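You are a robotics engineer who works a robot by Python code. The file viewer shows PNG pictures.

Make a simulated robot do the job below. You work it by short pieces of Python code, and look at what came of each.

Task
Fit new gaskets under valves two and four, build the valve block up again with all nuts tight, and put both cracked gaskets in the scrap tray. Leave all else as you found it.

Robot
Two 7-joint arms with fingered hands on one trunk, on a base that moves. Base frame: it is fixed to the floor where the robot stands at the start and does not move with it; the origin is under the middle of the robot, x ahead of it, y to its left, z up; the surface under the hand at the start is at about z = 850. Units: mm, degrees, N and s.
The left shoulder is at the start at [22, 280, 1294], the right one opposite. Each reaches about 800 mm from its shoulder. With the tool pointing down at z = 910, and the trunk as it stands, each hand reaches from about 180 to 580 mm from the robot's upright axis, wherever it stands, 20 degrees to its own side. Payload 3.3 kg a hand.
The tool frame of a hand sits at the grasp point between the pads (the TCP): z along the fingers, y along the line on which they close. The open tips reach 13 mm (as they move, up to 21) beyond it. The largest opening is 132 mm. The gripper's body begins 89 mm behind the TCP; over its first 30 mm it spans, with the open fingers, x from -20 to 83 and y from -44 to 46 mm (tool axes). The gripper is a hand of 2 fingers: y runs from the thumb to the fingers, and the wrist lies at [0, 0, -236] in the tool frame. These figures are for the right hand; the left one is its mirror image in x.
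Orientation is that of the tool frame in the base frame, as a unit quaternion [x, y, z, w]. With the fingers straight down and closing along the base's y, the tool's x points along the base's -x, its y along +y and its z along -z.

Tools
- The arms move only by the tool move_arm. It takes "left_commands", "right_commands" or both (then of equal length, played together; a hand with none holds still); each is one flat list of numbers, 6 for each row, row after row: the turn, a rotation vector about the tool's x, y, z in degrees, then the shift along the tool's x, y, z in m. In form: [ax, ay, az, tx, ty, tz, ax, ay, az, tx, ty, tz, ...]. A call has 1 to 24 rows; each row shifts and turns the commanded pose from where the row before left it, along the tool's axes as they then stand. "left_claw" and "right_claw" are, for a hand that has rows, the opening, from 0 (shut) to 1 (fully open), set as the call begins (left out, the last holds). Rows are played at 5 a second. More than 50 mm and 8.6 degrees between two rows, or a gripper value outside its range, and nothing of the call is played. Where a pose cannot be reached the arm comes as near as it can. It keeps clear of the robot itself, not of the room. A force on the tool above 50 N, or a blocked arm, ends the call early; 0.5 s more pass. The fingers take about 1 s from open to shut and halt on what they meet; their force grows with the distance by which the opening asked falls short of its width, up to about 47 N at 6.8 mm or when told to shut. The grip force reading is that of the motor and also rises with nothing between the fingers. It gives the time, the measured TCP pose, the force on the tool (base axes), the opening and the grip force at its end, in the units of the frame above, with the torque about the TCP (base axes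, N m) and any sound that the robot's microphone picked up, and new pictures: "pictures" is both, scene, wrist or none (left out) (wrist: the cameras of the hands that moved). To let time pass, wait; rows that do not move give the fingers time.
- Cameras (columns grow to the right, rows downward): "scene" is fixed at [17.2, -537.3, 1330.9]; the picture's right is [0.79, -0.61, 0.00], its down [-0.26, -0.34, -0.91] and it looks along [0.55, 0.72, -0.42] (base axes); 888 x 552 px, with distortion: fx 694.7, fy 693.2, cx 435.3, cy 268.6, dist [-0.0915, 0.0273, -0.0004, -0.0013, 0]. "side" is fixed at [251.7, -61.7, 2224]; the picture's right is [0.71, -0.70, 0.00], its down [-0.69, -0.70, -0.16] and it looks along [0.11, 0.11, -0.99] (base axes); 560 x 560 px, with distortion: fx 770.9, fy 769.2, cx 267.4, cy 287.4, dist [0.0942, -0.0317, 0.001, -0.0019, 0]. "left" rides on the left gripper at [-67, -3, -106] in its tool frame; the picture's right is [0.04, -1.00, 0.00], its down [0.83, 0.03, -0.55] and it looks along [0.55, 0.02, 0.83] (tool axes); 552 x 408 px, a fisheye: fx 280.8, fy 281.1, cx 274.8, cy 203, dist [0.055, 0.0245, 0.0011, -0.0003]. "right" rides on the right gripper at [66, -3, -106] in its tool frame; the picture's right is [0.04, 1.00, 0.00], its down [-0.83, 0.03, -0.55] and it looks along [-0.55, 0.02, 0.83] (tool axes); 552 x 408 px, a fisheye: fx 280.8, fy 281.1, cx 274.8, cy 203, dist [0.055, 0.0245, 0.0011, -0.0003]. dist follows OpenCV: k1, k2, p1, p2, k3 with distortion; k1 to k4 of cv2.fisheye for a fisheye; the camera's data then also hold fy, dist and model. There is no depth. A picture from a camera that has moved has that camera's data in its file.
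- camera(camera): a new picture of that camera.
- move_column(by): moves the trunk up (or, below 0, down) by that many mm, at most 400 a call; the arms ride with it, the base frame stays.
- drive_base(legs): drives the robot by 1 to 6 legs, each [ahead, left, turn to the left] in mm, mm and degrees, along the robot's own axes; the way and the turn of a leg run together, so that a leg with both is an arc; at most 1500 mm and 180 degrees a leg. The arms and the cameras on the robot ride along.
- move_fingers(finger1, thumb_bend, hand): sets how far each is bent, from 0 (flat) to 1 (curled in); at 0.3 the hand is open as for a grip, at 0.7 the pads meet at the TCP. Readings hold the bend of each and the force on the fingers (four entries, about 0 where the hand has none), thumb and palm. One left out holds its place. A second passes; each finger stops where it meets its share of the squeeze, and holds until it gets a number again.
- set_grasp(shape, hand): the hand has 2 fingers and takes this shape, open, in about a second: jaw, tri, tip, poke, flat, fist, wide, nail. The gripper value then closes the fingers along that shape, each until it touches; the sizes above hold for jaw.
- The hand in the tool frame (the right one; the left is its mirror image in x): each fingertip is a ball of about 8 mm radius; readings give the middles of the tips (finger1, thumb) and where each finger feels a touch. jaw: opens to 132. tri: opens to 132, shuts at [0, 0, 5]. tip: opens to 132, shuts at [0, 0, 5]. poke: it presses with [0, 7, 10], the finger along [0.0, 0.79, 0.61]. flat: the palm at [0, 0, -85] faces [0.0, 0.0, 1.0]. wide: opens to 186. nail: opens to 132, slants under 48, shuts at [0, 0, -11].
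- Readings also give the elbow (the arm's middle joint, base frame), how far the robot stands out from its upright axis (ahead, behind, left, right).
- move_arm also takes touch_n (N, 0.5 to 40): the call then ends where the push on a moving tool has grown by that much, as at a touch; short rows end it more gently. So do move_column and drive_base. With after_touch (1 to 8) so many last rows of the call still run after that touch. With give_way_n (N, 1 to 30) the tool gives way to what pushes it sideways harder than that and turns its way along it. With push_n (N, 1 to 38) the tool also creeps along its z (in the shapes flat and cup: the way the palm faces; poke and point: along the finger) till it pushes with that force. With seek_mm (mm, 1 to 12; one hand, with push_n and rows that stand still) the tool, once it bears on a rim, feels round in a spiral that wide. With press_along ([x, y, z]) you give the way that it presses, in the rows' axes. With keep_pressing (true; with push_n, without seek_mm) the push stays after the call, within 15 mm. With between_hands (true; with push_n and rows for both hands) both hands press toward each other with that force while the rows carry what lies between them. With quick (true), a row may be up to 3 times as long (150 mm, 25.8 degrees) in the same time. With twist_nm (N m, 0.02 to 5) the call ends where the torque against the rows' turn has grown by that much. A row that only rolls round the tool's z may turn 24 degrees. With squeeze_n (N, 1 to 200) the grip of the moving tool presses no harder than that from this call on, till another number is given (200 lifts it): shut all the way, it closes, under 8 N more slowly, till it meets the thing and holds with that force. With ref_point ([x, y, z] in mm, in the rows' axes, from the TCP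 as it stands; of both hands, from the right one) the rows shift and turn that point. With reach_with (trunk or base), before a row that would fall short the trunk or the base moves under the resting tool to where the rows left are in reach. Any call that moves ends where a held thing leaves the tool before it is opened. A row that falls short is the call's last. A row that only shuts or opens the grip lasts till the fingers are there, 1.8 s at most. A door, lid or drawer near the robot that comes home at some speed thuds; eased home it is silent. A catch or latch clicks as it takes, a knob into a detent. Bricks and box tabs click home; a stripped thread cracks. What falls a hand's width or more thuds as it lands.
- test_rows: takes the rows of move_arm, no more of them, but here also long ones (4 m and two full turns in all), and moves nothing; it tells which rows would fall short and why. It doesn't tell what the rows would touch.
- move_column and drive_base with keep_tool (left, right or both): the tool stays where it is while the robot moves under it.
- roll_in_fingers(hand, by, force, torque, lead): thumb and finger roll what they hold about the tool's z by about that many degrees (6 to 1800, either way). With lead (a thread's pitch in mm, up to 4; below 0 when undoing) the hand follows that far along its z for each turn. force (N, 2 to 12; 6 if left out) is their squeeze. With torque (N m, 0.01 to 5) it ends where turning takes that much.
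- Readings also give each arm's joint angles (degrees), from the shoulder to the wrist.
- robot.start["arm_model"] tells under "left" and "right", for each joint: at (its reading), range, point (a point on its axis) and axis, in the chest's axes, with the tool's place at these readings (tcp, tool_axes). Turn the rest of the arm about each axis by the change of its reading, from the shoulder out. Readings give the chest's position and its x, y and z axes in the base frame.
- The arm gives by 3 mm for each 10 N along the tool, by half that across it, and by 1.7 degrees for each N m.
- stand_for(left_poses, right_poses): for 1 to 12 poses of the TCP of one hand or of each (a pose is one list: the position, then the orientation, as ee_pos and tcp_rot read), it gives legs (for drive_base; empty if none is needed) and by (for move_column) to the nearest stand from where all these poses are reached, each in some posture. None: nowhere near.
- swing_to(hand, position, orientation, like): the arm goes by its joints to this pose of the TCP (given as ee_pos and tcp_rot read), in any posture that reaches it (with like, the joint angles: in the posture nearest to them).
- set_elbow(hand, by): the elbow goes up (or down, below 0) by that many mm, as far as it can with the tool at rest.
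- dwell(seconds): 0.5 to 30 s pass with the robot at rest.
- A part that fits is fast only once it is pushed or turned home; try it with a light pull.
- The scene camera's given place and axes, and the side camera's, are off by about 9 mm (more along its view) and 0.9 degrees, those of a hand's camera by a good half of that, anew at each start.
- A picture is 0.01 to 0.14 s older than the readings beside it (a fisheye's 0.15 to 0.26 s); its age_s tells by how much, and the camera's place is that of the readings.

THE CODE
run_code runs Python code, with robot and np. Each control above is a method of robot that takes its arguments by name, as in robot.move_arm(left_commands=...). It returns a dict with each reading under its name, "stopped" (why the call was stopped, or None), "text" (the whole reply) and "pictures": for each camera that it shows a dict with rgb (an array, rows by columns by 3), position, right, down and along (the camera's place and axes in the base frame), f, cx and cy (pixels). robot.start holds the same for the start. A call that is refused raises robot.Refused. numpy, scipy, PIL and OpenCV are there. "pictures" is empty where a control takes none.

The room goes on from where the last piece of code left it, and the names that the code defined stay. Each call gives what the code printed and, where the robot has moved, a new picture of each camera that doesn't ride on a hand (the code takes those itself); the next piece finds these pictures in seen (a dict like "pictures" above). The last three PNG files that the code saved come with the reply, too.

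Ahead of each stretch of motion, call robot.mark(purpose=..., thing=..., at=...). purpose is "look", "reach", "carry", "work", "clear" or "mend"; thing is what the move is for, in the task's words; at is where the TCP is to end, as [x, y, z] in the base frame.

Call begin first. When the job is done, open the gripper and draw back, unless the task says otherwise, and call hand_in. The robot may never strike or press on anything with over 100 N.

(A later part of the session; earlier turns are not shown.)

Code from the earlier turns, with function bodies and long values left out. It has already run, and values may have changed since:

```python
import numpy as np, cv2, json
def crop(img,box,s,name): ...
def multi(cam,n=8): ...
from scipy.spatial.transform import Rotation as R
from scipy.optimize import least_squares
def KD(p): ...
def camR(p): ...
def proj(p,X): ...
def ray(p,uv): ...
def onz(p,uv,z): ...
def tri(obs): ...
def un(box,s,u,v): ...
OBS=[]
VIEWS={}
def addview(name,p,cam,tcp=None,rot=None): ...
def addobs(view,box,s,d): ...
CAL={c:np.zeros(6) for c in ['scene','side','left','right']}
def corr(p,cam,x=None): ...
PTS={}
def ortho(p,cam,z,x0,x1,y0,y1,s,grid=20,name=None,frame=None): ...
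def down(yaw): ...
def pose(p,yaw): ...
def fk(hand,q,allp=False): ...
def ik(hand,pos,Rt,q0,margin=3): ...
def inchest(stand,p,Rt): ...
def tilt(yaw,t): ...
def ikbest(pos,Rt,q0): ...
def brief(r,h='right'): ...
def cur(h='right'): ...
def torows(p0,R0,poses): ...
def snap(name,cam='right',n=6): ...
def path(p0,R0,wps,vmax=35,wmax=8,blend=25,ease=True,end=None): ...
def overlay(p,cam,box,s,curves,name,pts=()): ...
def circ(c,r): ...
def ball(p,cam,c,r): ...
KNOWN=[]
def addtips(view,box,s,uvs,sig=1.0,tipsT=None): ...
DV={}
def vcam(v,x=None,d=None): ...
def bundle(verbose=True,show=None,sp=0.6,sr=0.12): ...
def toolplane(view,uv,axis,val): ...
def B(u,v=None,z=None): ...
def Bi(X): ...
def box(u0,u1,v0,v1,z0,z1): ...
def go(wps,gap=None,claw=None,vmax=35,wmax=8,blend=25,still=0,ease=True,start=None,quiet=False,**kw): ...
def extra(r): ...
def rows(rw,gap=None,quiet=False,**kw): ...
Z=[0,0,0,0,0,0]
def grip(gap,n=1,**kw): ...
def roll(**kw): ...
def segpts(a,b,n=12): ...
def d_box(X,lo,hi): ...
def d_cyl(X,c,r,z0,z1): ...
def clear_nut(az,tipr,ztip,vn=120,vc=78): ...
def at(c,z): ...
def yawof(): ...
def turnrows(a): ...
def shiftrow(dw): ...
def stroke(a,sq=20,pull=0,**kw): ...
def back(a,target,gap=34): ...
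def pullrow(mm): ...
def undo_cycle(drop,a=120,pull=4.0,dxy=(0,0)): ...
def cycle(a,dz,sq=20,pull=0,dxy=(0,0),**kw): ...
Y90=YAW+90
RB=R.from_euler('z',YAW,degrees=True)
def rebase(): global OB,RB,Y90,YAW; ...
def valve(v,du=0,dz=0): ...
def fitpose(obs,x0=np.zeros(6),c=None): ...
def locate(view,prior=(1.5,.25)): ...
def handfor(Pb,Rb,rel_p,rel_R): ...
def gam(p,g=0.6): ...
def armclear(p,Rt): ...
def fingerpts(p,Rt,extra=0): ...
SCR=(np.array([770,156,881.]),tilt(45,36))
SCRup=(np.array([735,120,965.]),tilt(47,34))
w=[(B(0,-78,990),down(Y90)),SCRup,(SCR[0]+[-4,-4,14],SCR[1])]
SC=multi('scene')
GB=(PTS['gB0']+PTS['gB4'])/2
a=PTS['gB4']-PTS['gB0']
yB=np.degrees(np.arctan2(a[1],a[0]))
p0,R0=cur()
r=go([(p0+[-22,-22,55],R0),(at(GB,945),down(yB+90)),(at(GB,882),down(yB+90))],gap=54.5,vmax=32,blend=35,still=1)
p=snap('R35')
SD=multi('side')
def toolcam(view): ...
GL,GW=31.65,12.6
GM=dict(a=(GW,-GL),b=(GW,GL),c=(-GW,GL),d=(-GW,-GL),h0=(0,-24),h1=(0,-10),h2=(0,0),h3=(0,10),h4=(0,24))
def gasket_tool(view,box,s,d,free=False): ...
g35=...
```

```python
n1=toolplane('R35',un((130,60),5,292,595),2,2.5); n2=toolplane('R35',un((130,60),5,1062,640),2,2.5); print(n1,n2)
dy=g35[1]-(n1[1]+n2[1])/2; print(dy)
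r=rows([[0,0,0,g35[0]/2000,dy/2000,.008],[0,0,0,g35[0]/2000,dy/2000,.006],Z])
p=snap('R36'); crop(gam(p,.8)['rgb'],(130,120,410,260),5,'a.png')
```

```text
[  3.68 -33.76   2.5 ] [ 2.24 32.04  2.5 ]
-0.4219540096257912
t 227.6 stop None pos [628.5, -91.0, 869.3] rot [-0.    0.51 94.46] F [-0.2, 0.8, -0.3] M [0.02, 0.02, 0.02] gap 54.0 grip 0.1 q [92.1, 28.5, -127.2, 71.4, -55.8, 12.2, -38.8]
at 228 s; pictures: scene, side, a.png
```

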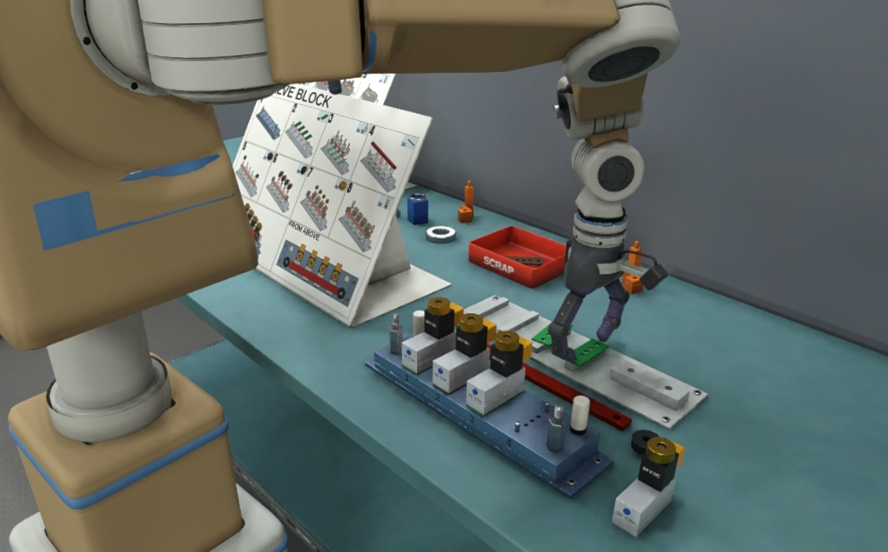

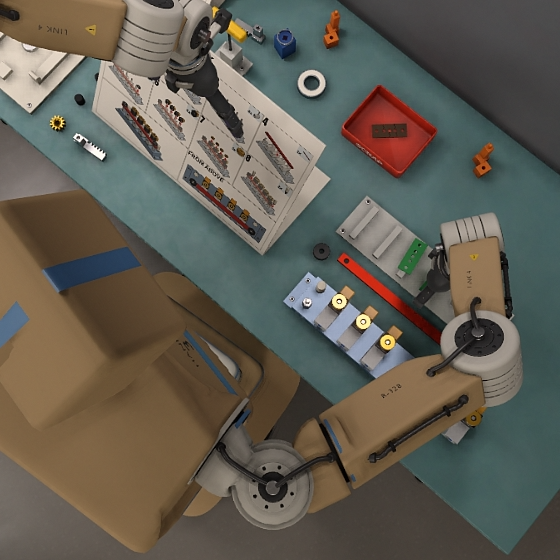

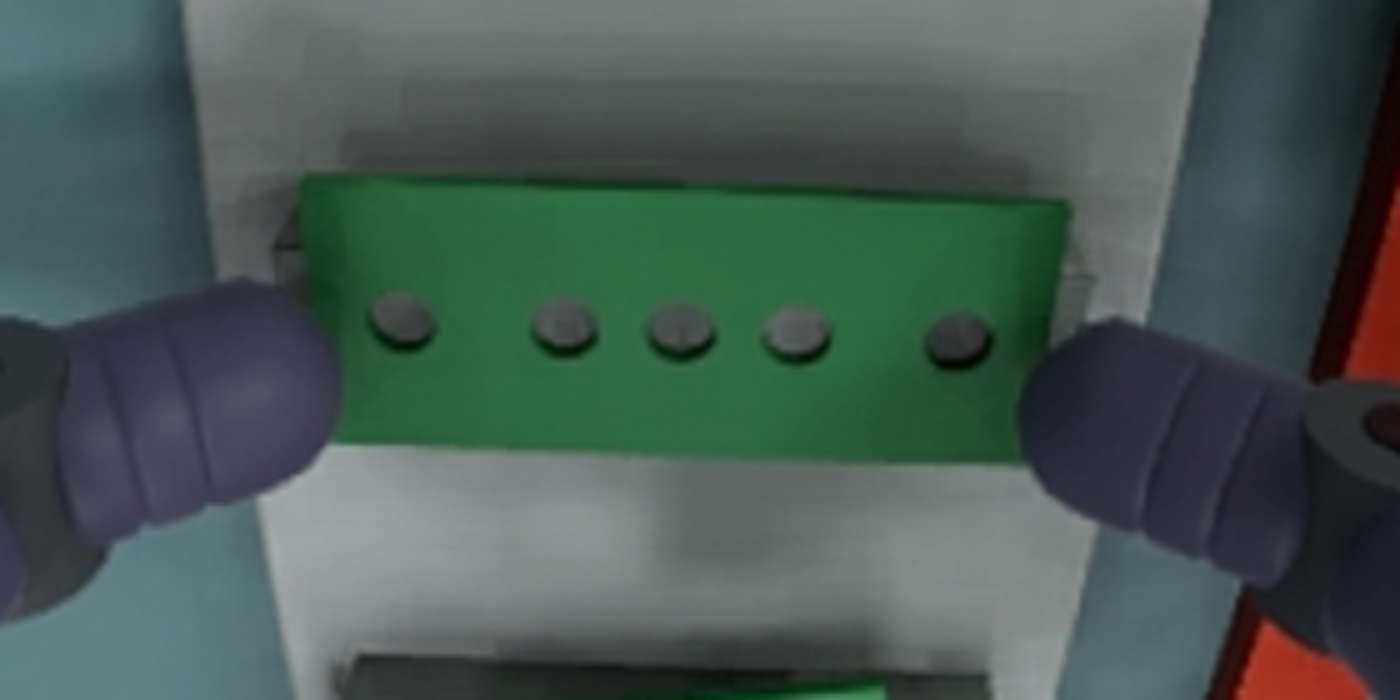

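```python
r=rows([Z]*4,push_n=8); print(r['right_fingertips'],r['right_finger forces'])
r=rows([Z]*3,gap=0,squeeze_n=7,push_n=8); print(r['right_fingertips'],r['right_finger forces'])
p=snap('R37'); crop(gam(p,.8)['rgb'],(130,120,410,260),5,'a.png')
robot.mark(purpose='carry',thing='new gasket for valve four',at=list(B(0,-78,882)))
r=rows([pullrow(5),pullrow(8),pullrow(8),Z]); print(r['right_fingertips'],r['right_finger forces'])
p=snap('R38'); crop(gam(p,.8)['rgb'],(130,120,410,260),5,'b.png')
```

```text
t 228.6 stop None pos [628.9, -91.2, 866.2] rot [-0.    0.39 94.3 ] F [-0.5, -1.6, 7.9] M [-0.01, 0.0, 0.0] gap 53.4 grip 0.0 q [91.4, 28.2, -127.3, 70.4, -55.3, 12.2, -39.1]
[[-0.3, 36.3, -7.3], [-0.2, -35.4, -8.1]] [4.4, 0.0, 0.0, 0.0, 3.5, 0.1]
t 229.6 stop None pos [629.9, -90.9, 865.0] rot [-0.13  0.39 94.37] F [0.4, -0.8, 8.5] M [0.0, -0.05, 0.03] gap 51.9 grip 7.1 q [91.3, 28.3, -127.3, 70.4, -55.1, 12.0, -39.2]
[[0.1, 35.4, -8.2], [-0.2, -35.4, -8.1]] [8.9, 0.1, 0.1, 0.0, 9.9, 0.0]
t 230.6 stop None pos [629.2, -91.8, 883.1] rot [-0.    0.39 94.37] F [-0.6, 0.0, -0.2] M [0.01, 0.02, 0.02] gap 51.9 grip 7.0 q [93.8, 30.3, -124.5, 73.5, -59.0, 11.4, -39.3]
[[0.4, 34.9, -8.2], [-0.2, -34.8, -9.4]] [7.0, 0.0, 0.0, 0.1, 7.1, 0.0]
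at 231 s; pictures: scene, side, a.png, b.png
```

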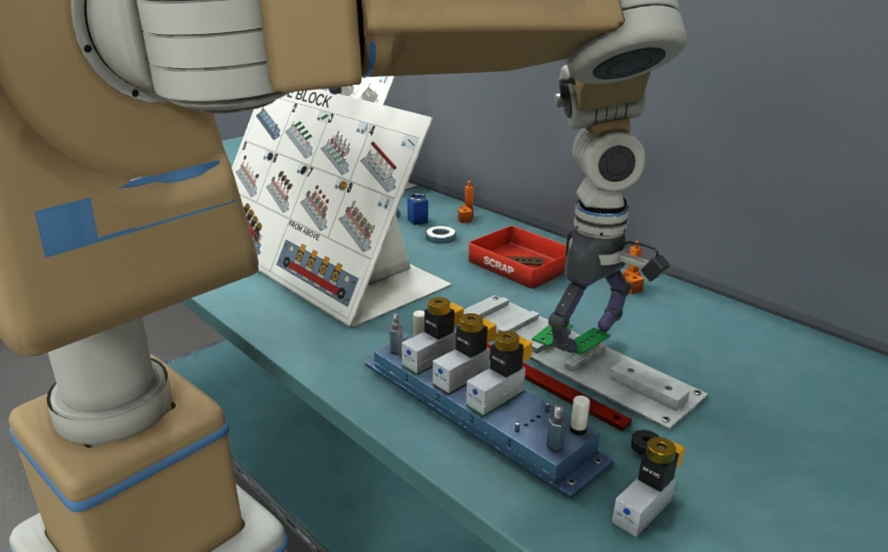

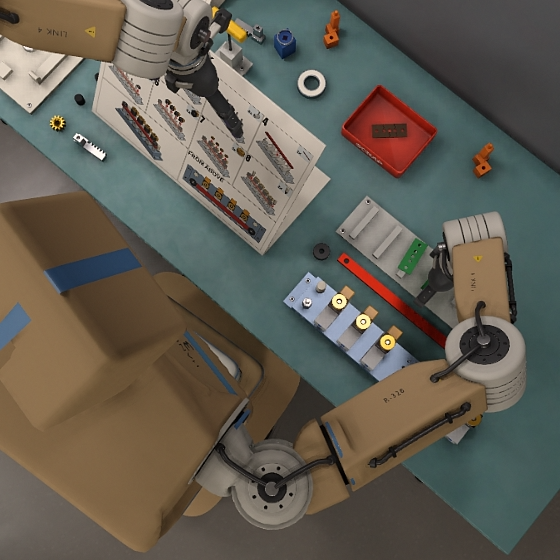

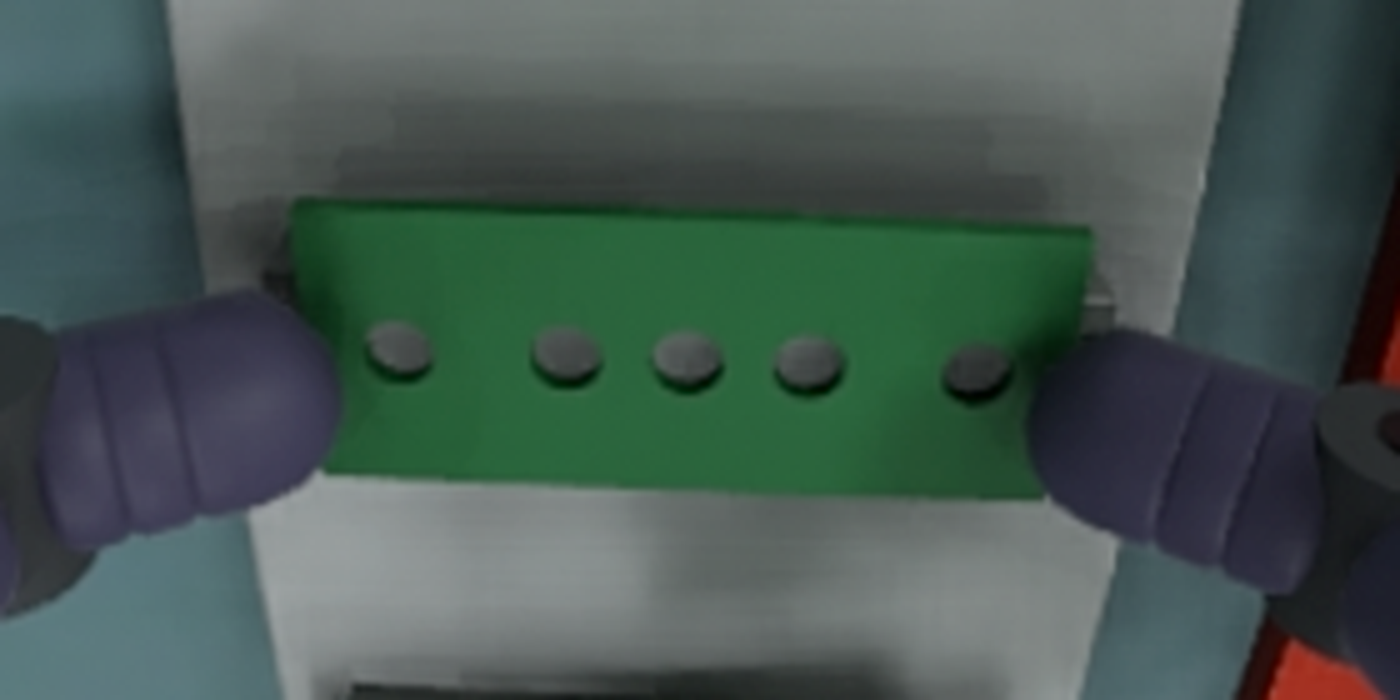

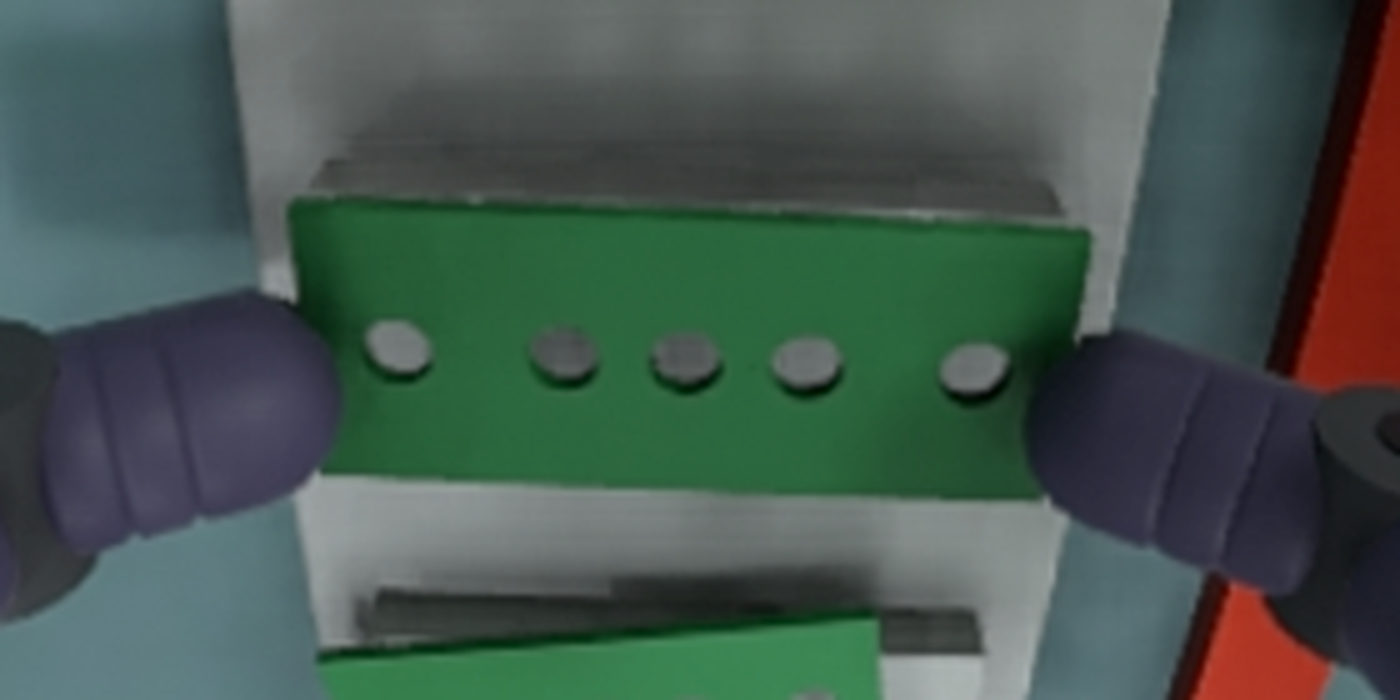

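```python
g38=gasket_tool('R38',(130,120),5,dict(a=(289,209),b=(1091,237),c=(1042,500),d=(322,475),h0=(398,350),h1=(565,355),h2=(686,360),h3=(807,365),h4=(973,371)))
def hand_for_gasket(v,ztop,g,dv):
    Rt=down(Y90+g[5]); return B(0,v,ztop)-Rt.apply(g[:3])-dv,Rt
tp,tR=hand_for_gasket(-78,897,g38,np.array([0.2,0.6,-0.4]))
r=go([(B(165,-70,925),tR),(B(0,-78,925),tR),(tp,tR)],vmax=28,blend=25,still=1)
p=snap('R39'); crop(gam(p,.8)['rgb'],(130,0,410,280),4.5,'a.png')
SC=multi('scene',12); crop(gam(SC,.8)['rgb'],(485,360,585,450),11,'c.png')
```

```text
R38 gasket top centre in tool [-0.01  0.31 -0.91] rot [ 0.11 -0.51 -0.34] rms 0.33
t 233.0 stop None pos [463.2, -160.9, 895.1] rot [-0.    0.39 94.37] F [0.0, -0.1, -0.2] M [0.04, 0.0, 0.0] gap 51.9 grip 7.1 q [97.7, 61.1, -124.3, 123.3, -64.5, -12.1, -26.4]
at 233 s; pictures: scene, side, a.png, c.png
```

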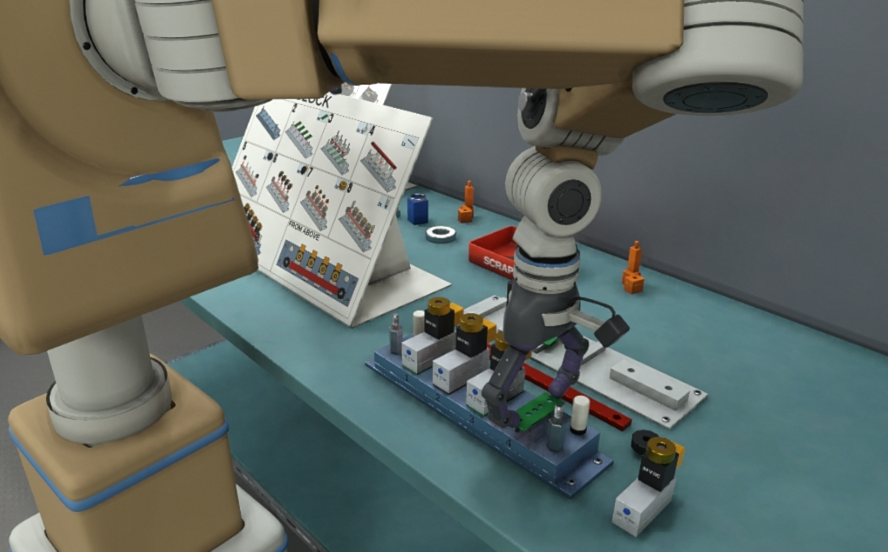

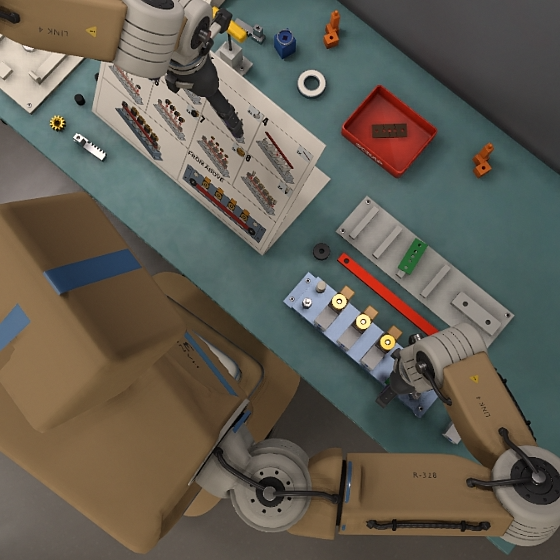

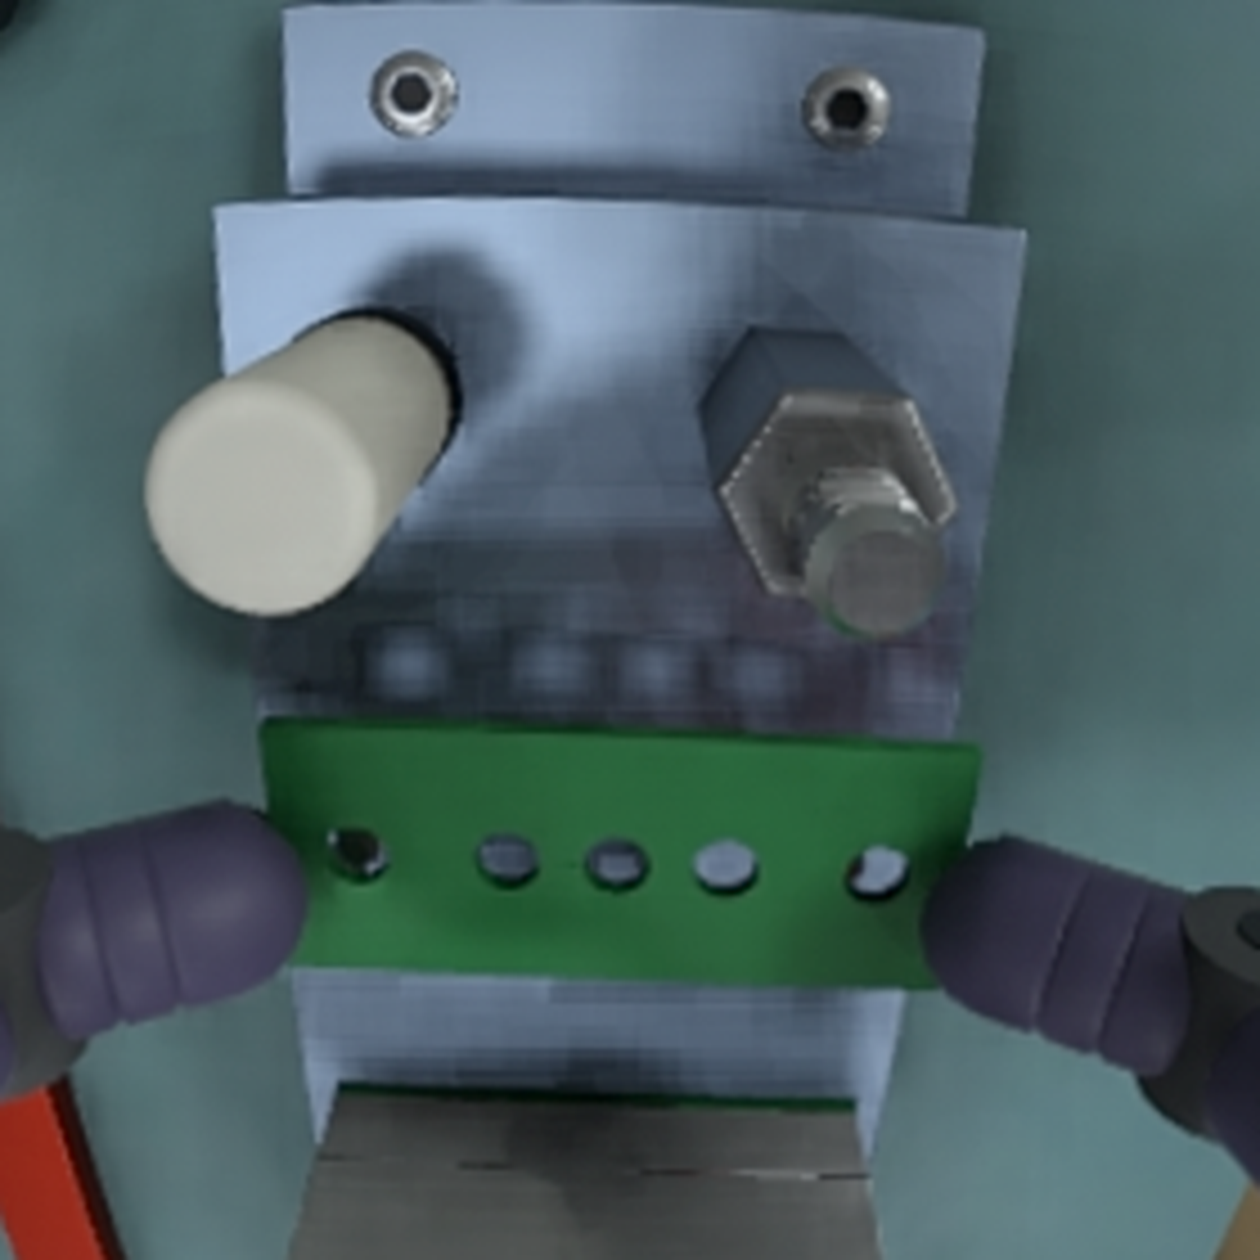

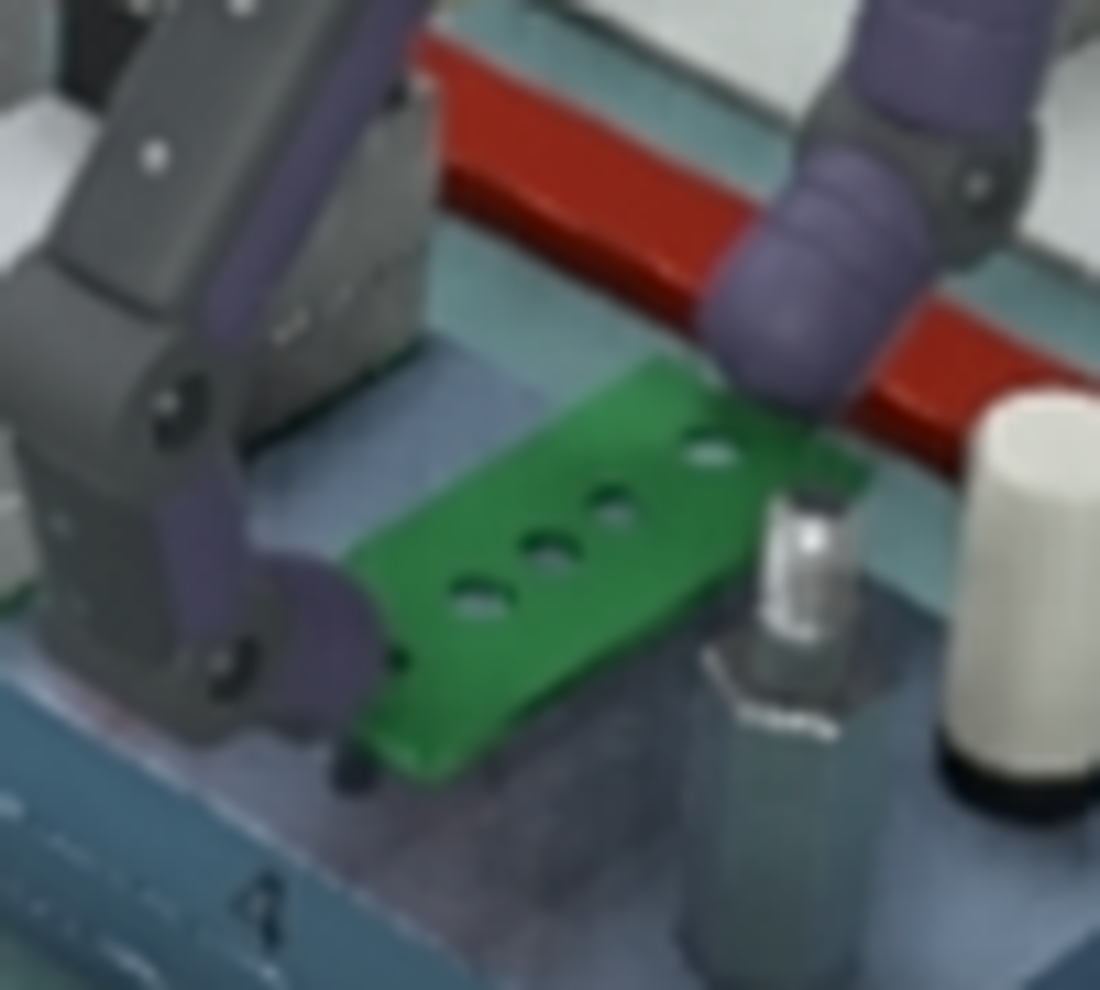

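```python
addobs('R30',(130,0),5,dict(bRr=(454,73),bRf=(966,95),kRr=(219,201),kRf=(1184,238),sR=(265,549),pRf=(1130,6),hxA=(829,543),hxB=(1112,567),hxC=(917,421),hxD=(1062,430)))
addobs('R30',(130,120),5,dict(v3a=(368,637),v3b=(967,657)))
addobs('R25',(0,0),2.5,dict(hxA=(732,222),hxB=(844,231),hxC=(764,174),hxD=(823,177),v3a=(527,550),v3b=(797,559)))
addobs('R39',(130,0),4.5,dict(bRr=(412,94),bRf=(847,109),pRr=(284,10),pRf=(985,31),kRr=(214,207),kRf=(1026,232),sR=(259,501),stR=(884,581),hxA=(722,491),hxB=(954,512),hxC=(790,394),hxD=(910,399),v3a=(338,1086),v3b=(856,1103)))
for k,z in dict(hxA=913,hxB=913,hxC=913,hxD=913,v3a=880.5,v3b=880.5).items(): PTS[k]=onz(vcam('R25'),[uv for v_,kk,uv in OBS if v_=='R25' and kk==k][0],z)[0]
import io,contextlib
def qb():
    with contextlib.redirect_stdout(io.StringIO()): bundle(sp=0.9,sr=0.15)
qb(); locate('R39'); 
g39=gasket_tool('R39',(130,0),4.5,dict(a=(260,726),b=(981,753),c=(936,990),d=(290,966),h0=(358,854),h1=(507,859),h2=(617,863),h3=(725,867),h4=(877,872)))
def truepose(view):
    V=VIEWS[view]; d=DV[view]; return V['tcp']+d[:3],R.from_rotvec(np.radians(d[3:]))*V['rot']
def holes(view,g):
    P_,R_=truepose(view); Rg=R.from_rotvec(np.radians(g[3:])); return np.array([Bi(P_+R_.apply(Rg.apply([0,y,0])+g[:3])) for y in(-24,24)])
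print('holes',holes('R39',g39)); print('pins',Bi(PTS['p4r']),Bi(PTS['p4f']))
```

```text
R39 corr [ 0.7  -0.48  0.71  0.04  0.26 -0.05] rms px 0.22 true tcp in block [ -0.16 -81.28 895.81]
R39 gasket top centre in tool [ 0.52  1.74 -2.24] rot [ 0.08 -0.54 -0.27] rms 0.31
holes [[ 22.11 -81.8  897.88]
 [-25.89 -81.78 898.25]]
pins [ 23.58 -78.08 890.65] [-23.97 -77.86 890.63]
at 233 s; pictures: none, as the robot has not moved
```

```python
V=VIEWS['R0']; 
def mount(V): return V['rot'].inv().apply(V['p']['position']-V['tcp']), V['rot'].inv()*R.from_matrix(camR(V['p']).T)
for n in ['R0','R1','R2','R3','R5','R14','R20','R25','R29','R30','R31','R33','R35','R38','R39']: 
    m=mount(VIEWS[n]); print(n,m[0],(mount(VIEWS['R1'])[1].inv()*m[1]).as_rotvec(degrees=True))
d=RB.apply([1.7,3.7,-2.0])
r=rows([shiftrow(d),Z,Z])
p=snap('R40'); crop(gam(p,.8)['rgb'],(130,0,410,280),4.5,'a.png')
```

```text
R0 [  66.99   -2.   -106.43] [0.22 0.15 0.08]
R1 [  65.28   -3.96 -106.69] [0. 0. 0.]
R2 [  66.61   -3.01 -106.28] [0.16 0.13 0.15]
R3 [  66.85   -2.9  -104.73] [ 0.02  0.19 -0.03]
R5 [  66.87   -1.52 -107.39] [-0.01 -0.05  0.03]
R14 [  66.17   -1.53 -106.1 ] [ 0.03  0.14 -0.  ]
R20 [  64.88   -3.16 -105.98] [ 0.07  0.   -0.03]
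R25 [  67.12   -2.43 -105.74] [ 0.12  0.23 -0.17]
R29 [  68.29   -1.55 -107.29] [ 0.03  0.13 -0.08]
R30 [  66.2    -1.42 -107.55] [ 0.05  0.08 -0.21]
R31 [  66.52   -3.   -106.66] [ 0.09  0.1  -0.11]
R33 [  66.08   -4.19 -107.85] [ 0.04  0.09 -0.03]
R35 [  67.01   -2.96 -106.46] [ 0.08  0.12 -0.03]
R38 [  65.92   -2.15 -105.54] [ 0.03 -0.09 -0.17]
R39 [  66.41   -0.6  -106.93] [ 0.02 -0.11 -0.19]
t 234.0 stop None pos [464.5, -156.0, 894.1] rot [-0.13  0.26 94.37] F [0.8, -0.3, 0.3] M [-0.04, -0.04, 0.02] gap 51.9 grip 7.1 q [97.2, 59.8, -124.0, 122.8, -64.2, -12.2, -25.7]
at 234 s; pictures: scene, side, a.png
```

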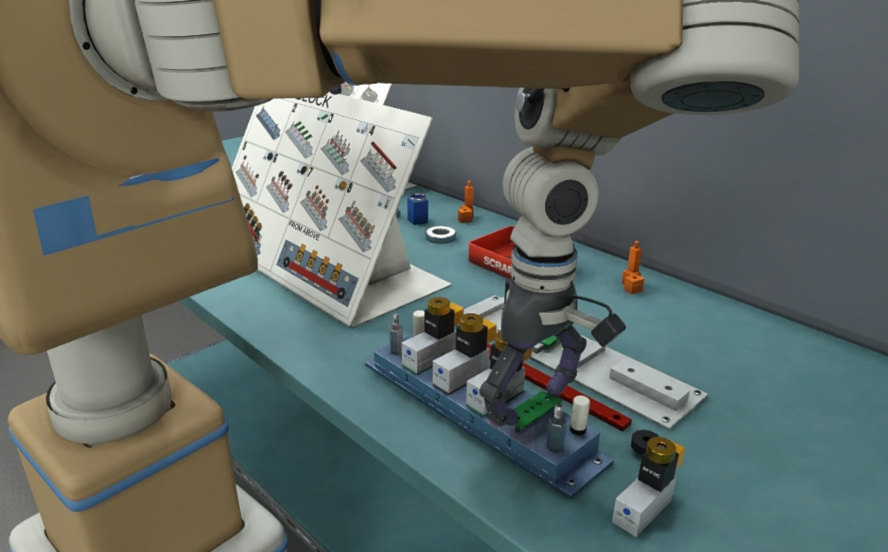

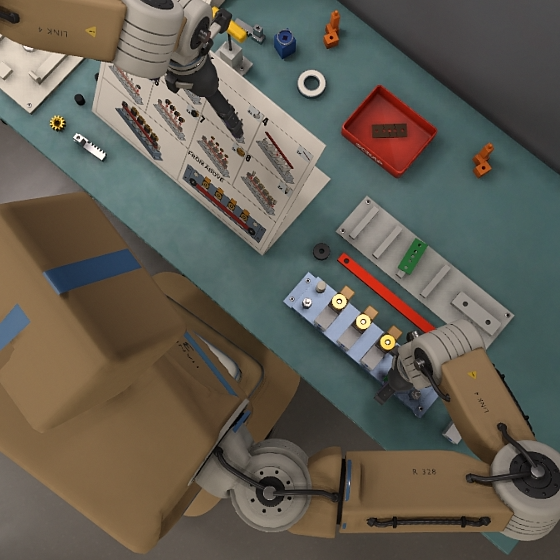

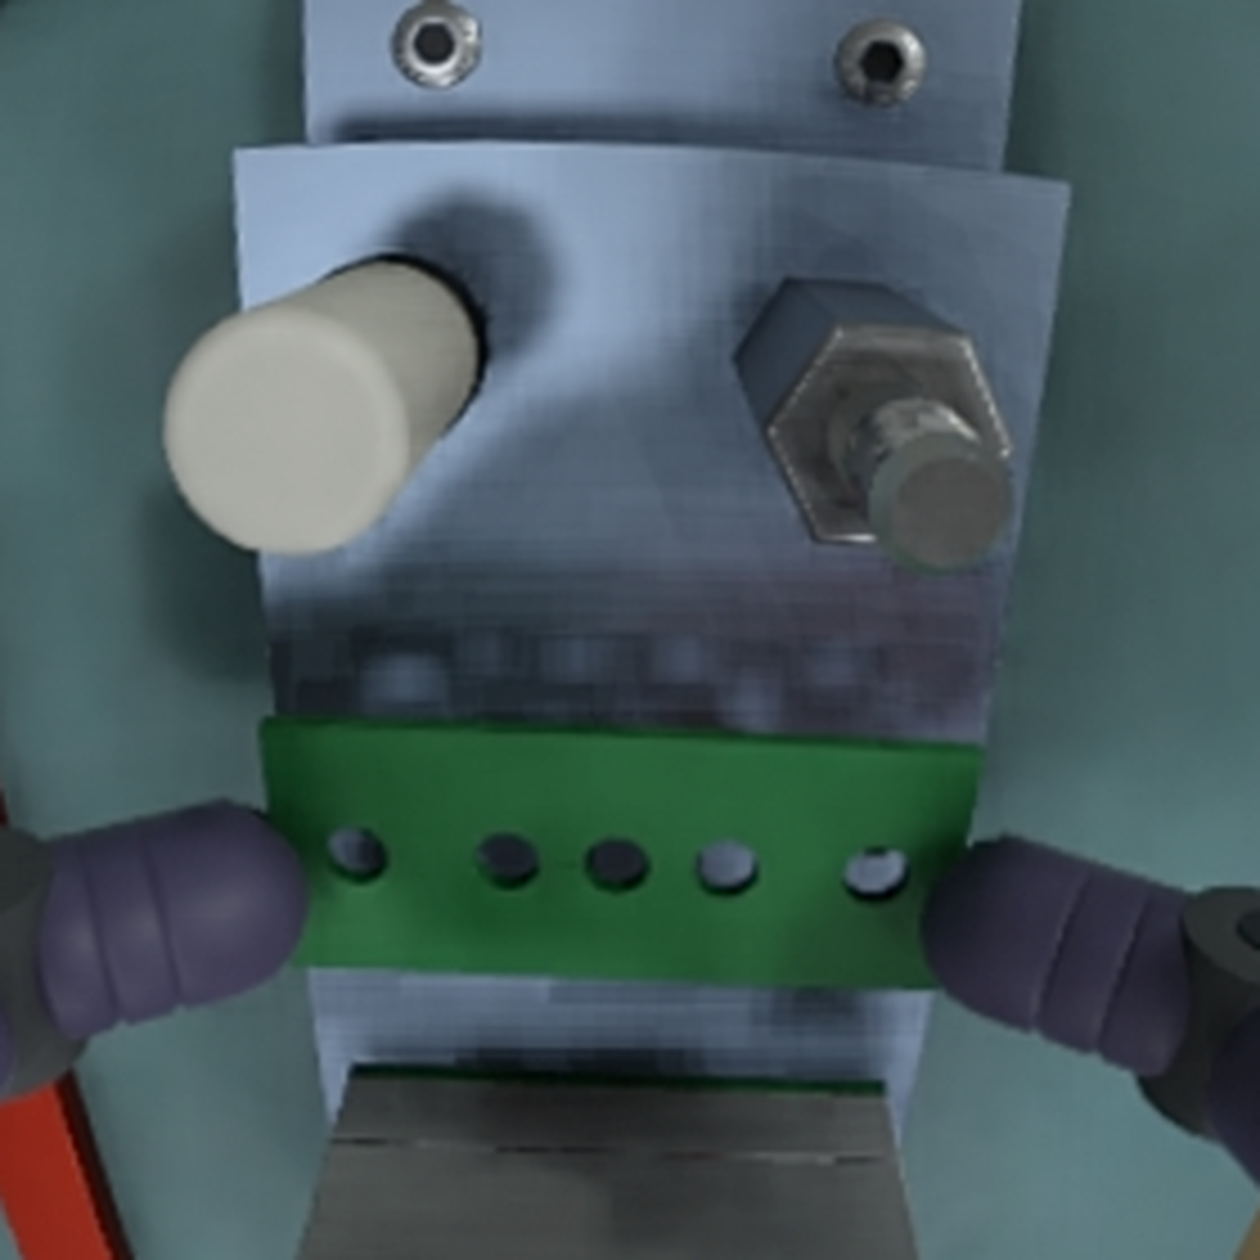

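```python
ms=[mount(V) for n,V in VIEWS.items() if V['cam']=='right']
MP=np.mean([m[0] for m in ms],0); MR=R.concatenate([m[1] for m in ms]).mean(); print(MP)
def fixview(V):
    Rc=R.from_matrix(camR(V['p']).T); V['rot']=Rc*MR.inv(); V['tcp']=V['p']['position']-V['rot'].apply(MP)
oldT={v:(VIEWS[v]['tcp'].copy(),VIEWS[v]['rot']) for v,_,_,_ in KNOWN}
for n,V in VIEWS.items():
    if V['cam']=='right': fixview(V)
KNOWN[:]=[(v,VIEWS[v]['tcp']+VIEWS[v]['rot'].apply(oldT[v][1].inv().apply(W-oldT[v][0])),uv,sg) for v,W,uv,sg in KNOWN]
addtips('R30',(130,120),5,[(1025+93,415),(349-95,385)],1.0,tipsT=[[0,35.1,-7.5],[0,-35.1,-7.5]])
addtips('R25',(0,0),2.5,[(881+42,474),(452-42,455)],1.0,tipsT=[[0,46.0,4.5],[0,-46.0,4.5]])
def snap(name,cam='right',n=6):
    p=multi(cam,n); VIEWS[name]=dict(p=p,cam=cam,tcp=None,rot=None)
    if cam=='right': fixview(VIEWS[name])
    return p
addobs('R40',(130,0),4.5,dict(bRr=(434,43),bRf=(881,62),kRr=(234,151),kRf=(1071,185),sR=(283,435),stR=(951,512),hxA=(769,434),hxB=(1012,451),hxC=(839,328),hxD=(967,337),v3a=(353,1068),v3b=(884,1085)))
qb(); print(CAL['right']); rebase(); locate('R40')
g40=gasket_tool('R40',(130,0),4.5,dict(a=(260,726),b=(981,753),c=(936,990),d=(290,966),h0=(357,854),h1=(507,859),h2=(617,863),h3=(726,867),h4=(876,872)))
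print('holes',holes('R40',g40)); print('pins',Bi(PTS['p4r']),Bi(PTS['p4f']))
```

```text
[  66.56   -2.46 -106.53]
[ 3.08  1.92  8.93  0.09  0.04 -0.24]
4.5958364419032876 [457.53 -80.42   0.  ]
R40 corr [ 0.51 -0.53  0.05  0.11  0.21 -0.03] rms px 0.21 true tcp in block [  0.86 -76.18 894.01]
R40 gasket top centre in tool [ 0.8  -0.02 -1.98] rot [ 0.02 -0.54 -0.13] rms 0.3
holes [[ 24.88 -77.01 895.95]
 [-23.12 -76.95 896.04]]
pins [ 23.72 -78.06 890.78] [-23.83 -77.86 890.74]
at 234 s; pictures: none, as the robot has not moved
```

```python
r=rows([shiftrow(RB.apply([-0.8,-0.9,-2.5])),pullrow(-3),pullrow(-3),Z],touch_n=3)
p=snap('R41'); crop(gam(p,.8)['rgb'],(130,120,410,260),5,'a.png')
```

```text
t 235.1 stop stopped in row 3 (right hand): the force on the tool changed by as much as was asked; the commanded pose now lies on the row's line, as far along as the tool got pos [462.8, -156.2, 891.5] rot [-0.13  0.26 94.37] F [0.9, -2.0, -1.0] M [0.01, 0.03, 0.04] gap 51.9 grip 7.1 q [96.6, 59.9, -124.0, 122.6, -63.9, -12.6, -26.1]
   > stopped in row 3 (right hand): the force on the tool changed by as much as was asked; the commanded pose now lies on the row's line, as far along as the tool got
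at 235 s; pictures: scene, side, a.png
```

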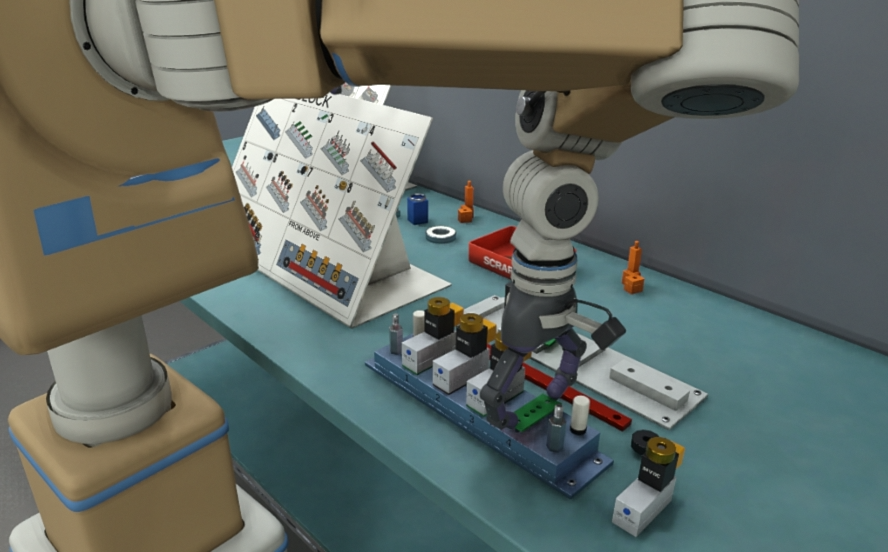

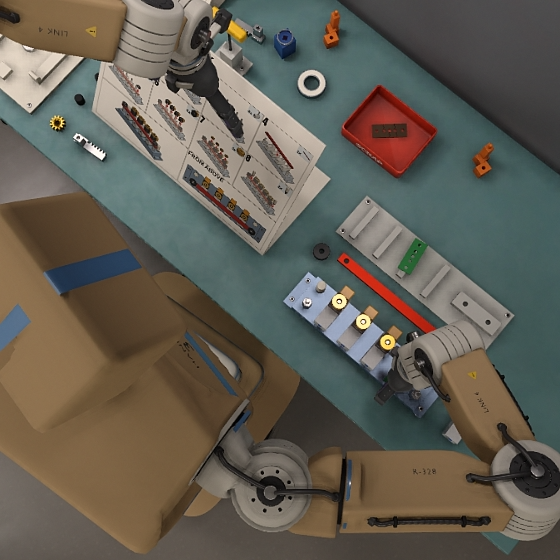

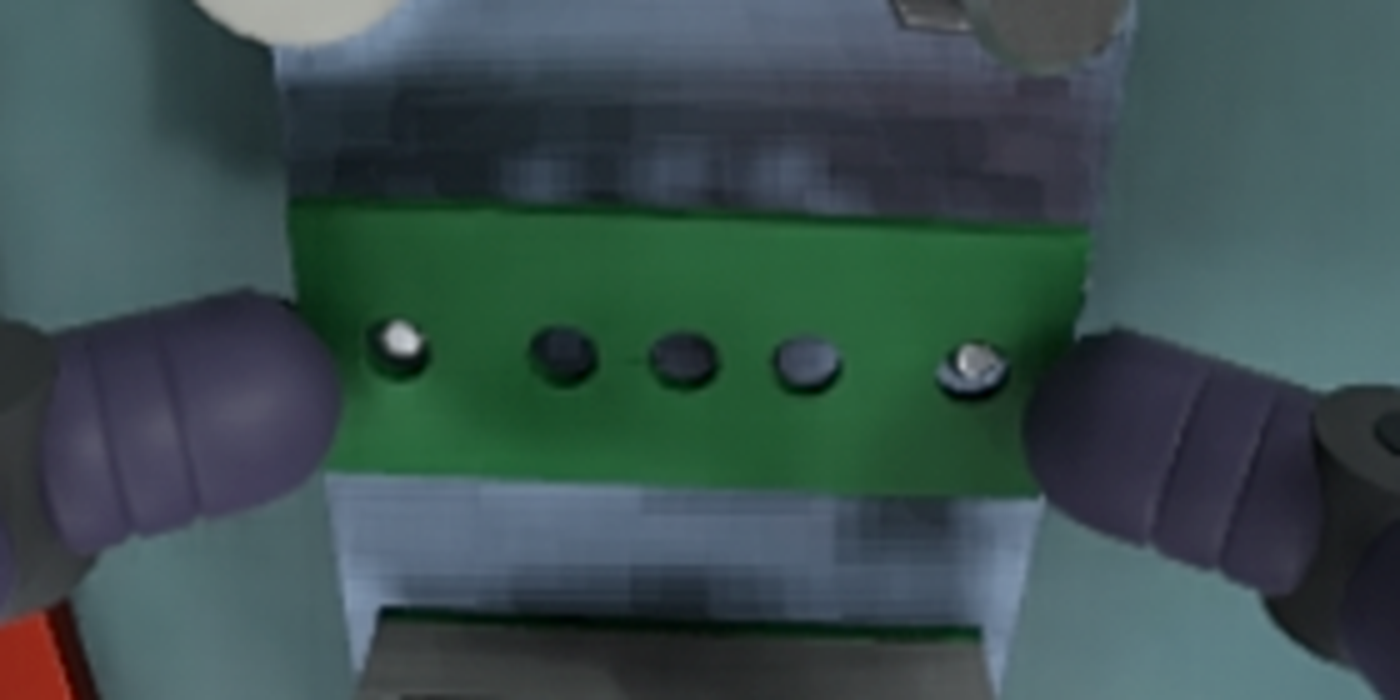

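```python
r=rows([shiftrow(RB.apply([-0.2,-0.9,-1.5])),pullrow(-3),pullrow(-4),pullrow(-4),pullrow(-2),Z],touch_n=6)
p=snap('R42'); crop(gam(p,.8)['rgb'],(130,120,410,260),5,'a.png')
SC=multi('scene',12); crop(gam(SC,.8)['rgb'],(485,360,585,450),11,'c.png')
```

```text
t 236.7 stop stopped in row 5 (right hand): the force on the tool changed by as much as was asked; the commanded pose now lies on the row's line, as far along as the tool got pos [462.7, -157.5, 881.7] rot [-0.13  0.26 94.37] F [1.0, -2.3, 0.7] M [0.01, -0.03, 0.0] gap 52.0 grip 7.0 q [94.8, 59.5, -124.1, 121.3, -62.5, -13.6, -27.1]
   > stopped in row 5 (right hand): the force on the tool changed by as much as was asked; the commanded pose now lies on the row's line, as far along as the tool got
at 237 s; pictures: scene, side, a.png, c.png
```

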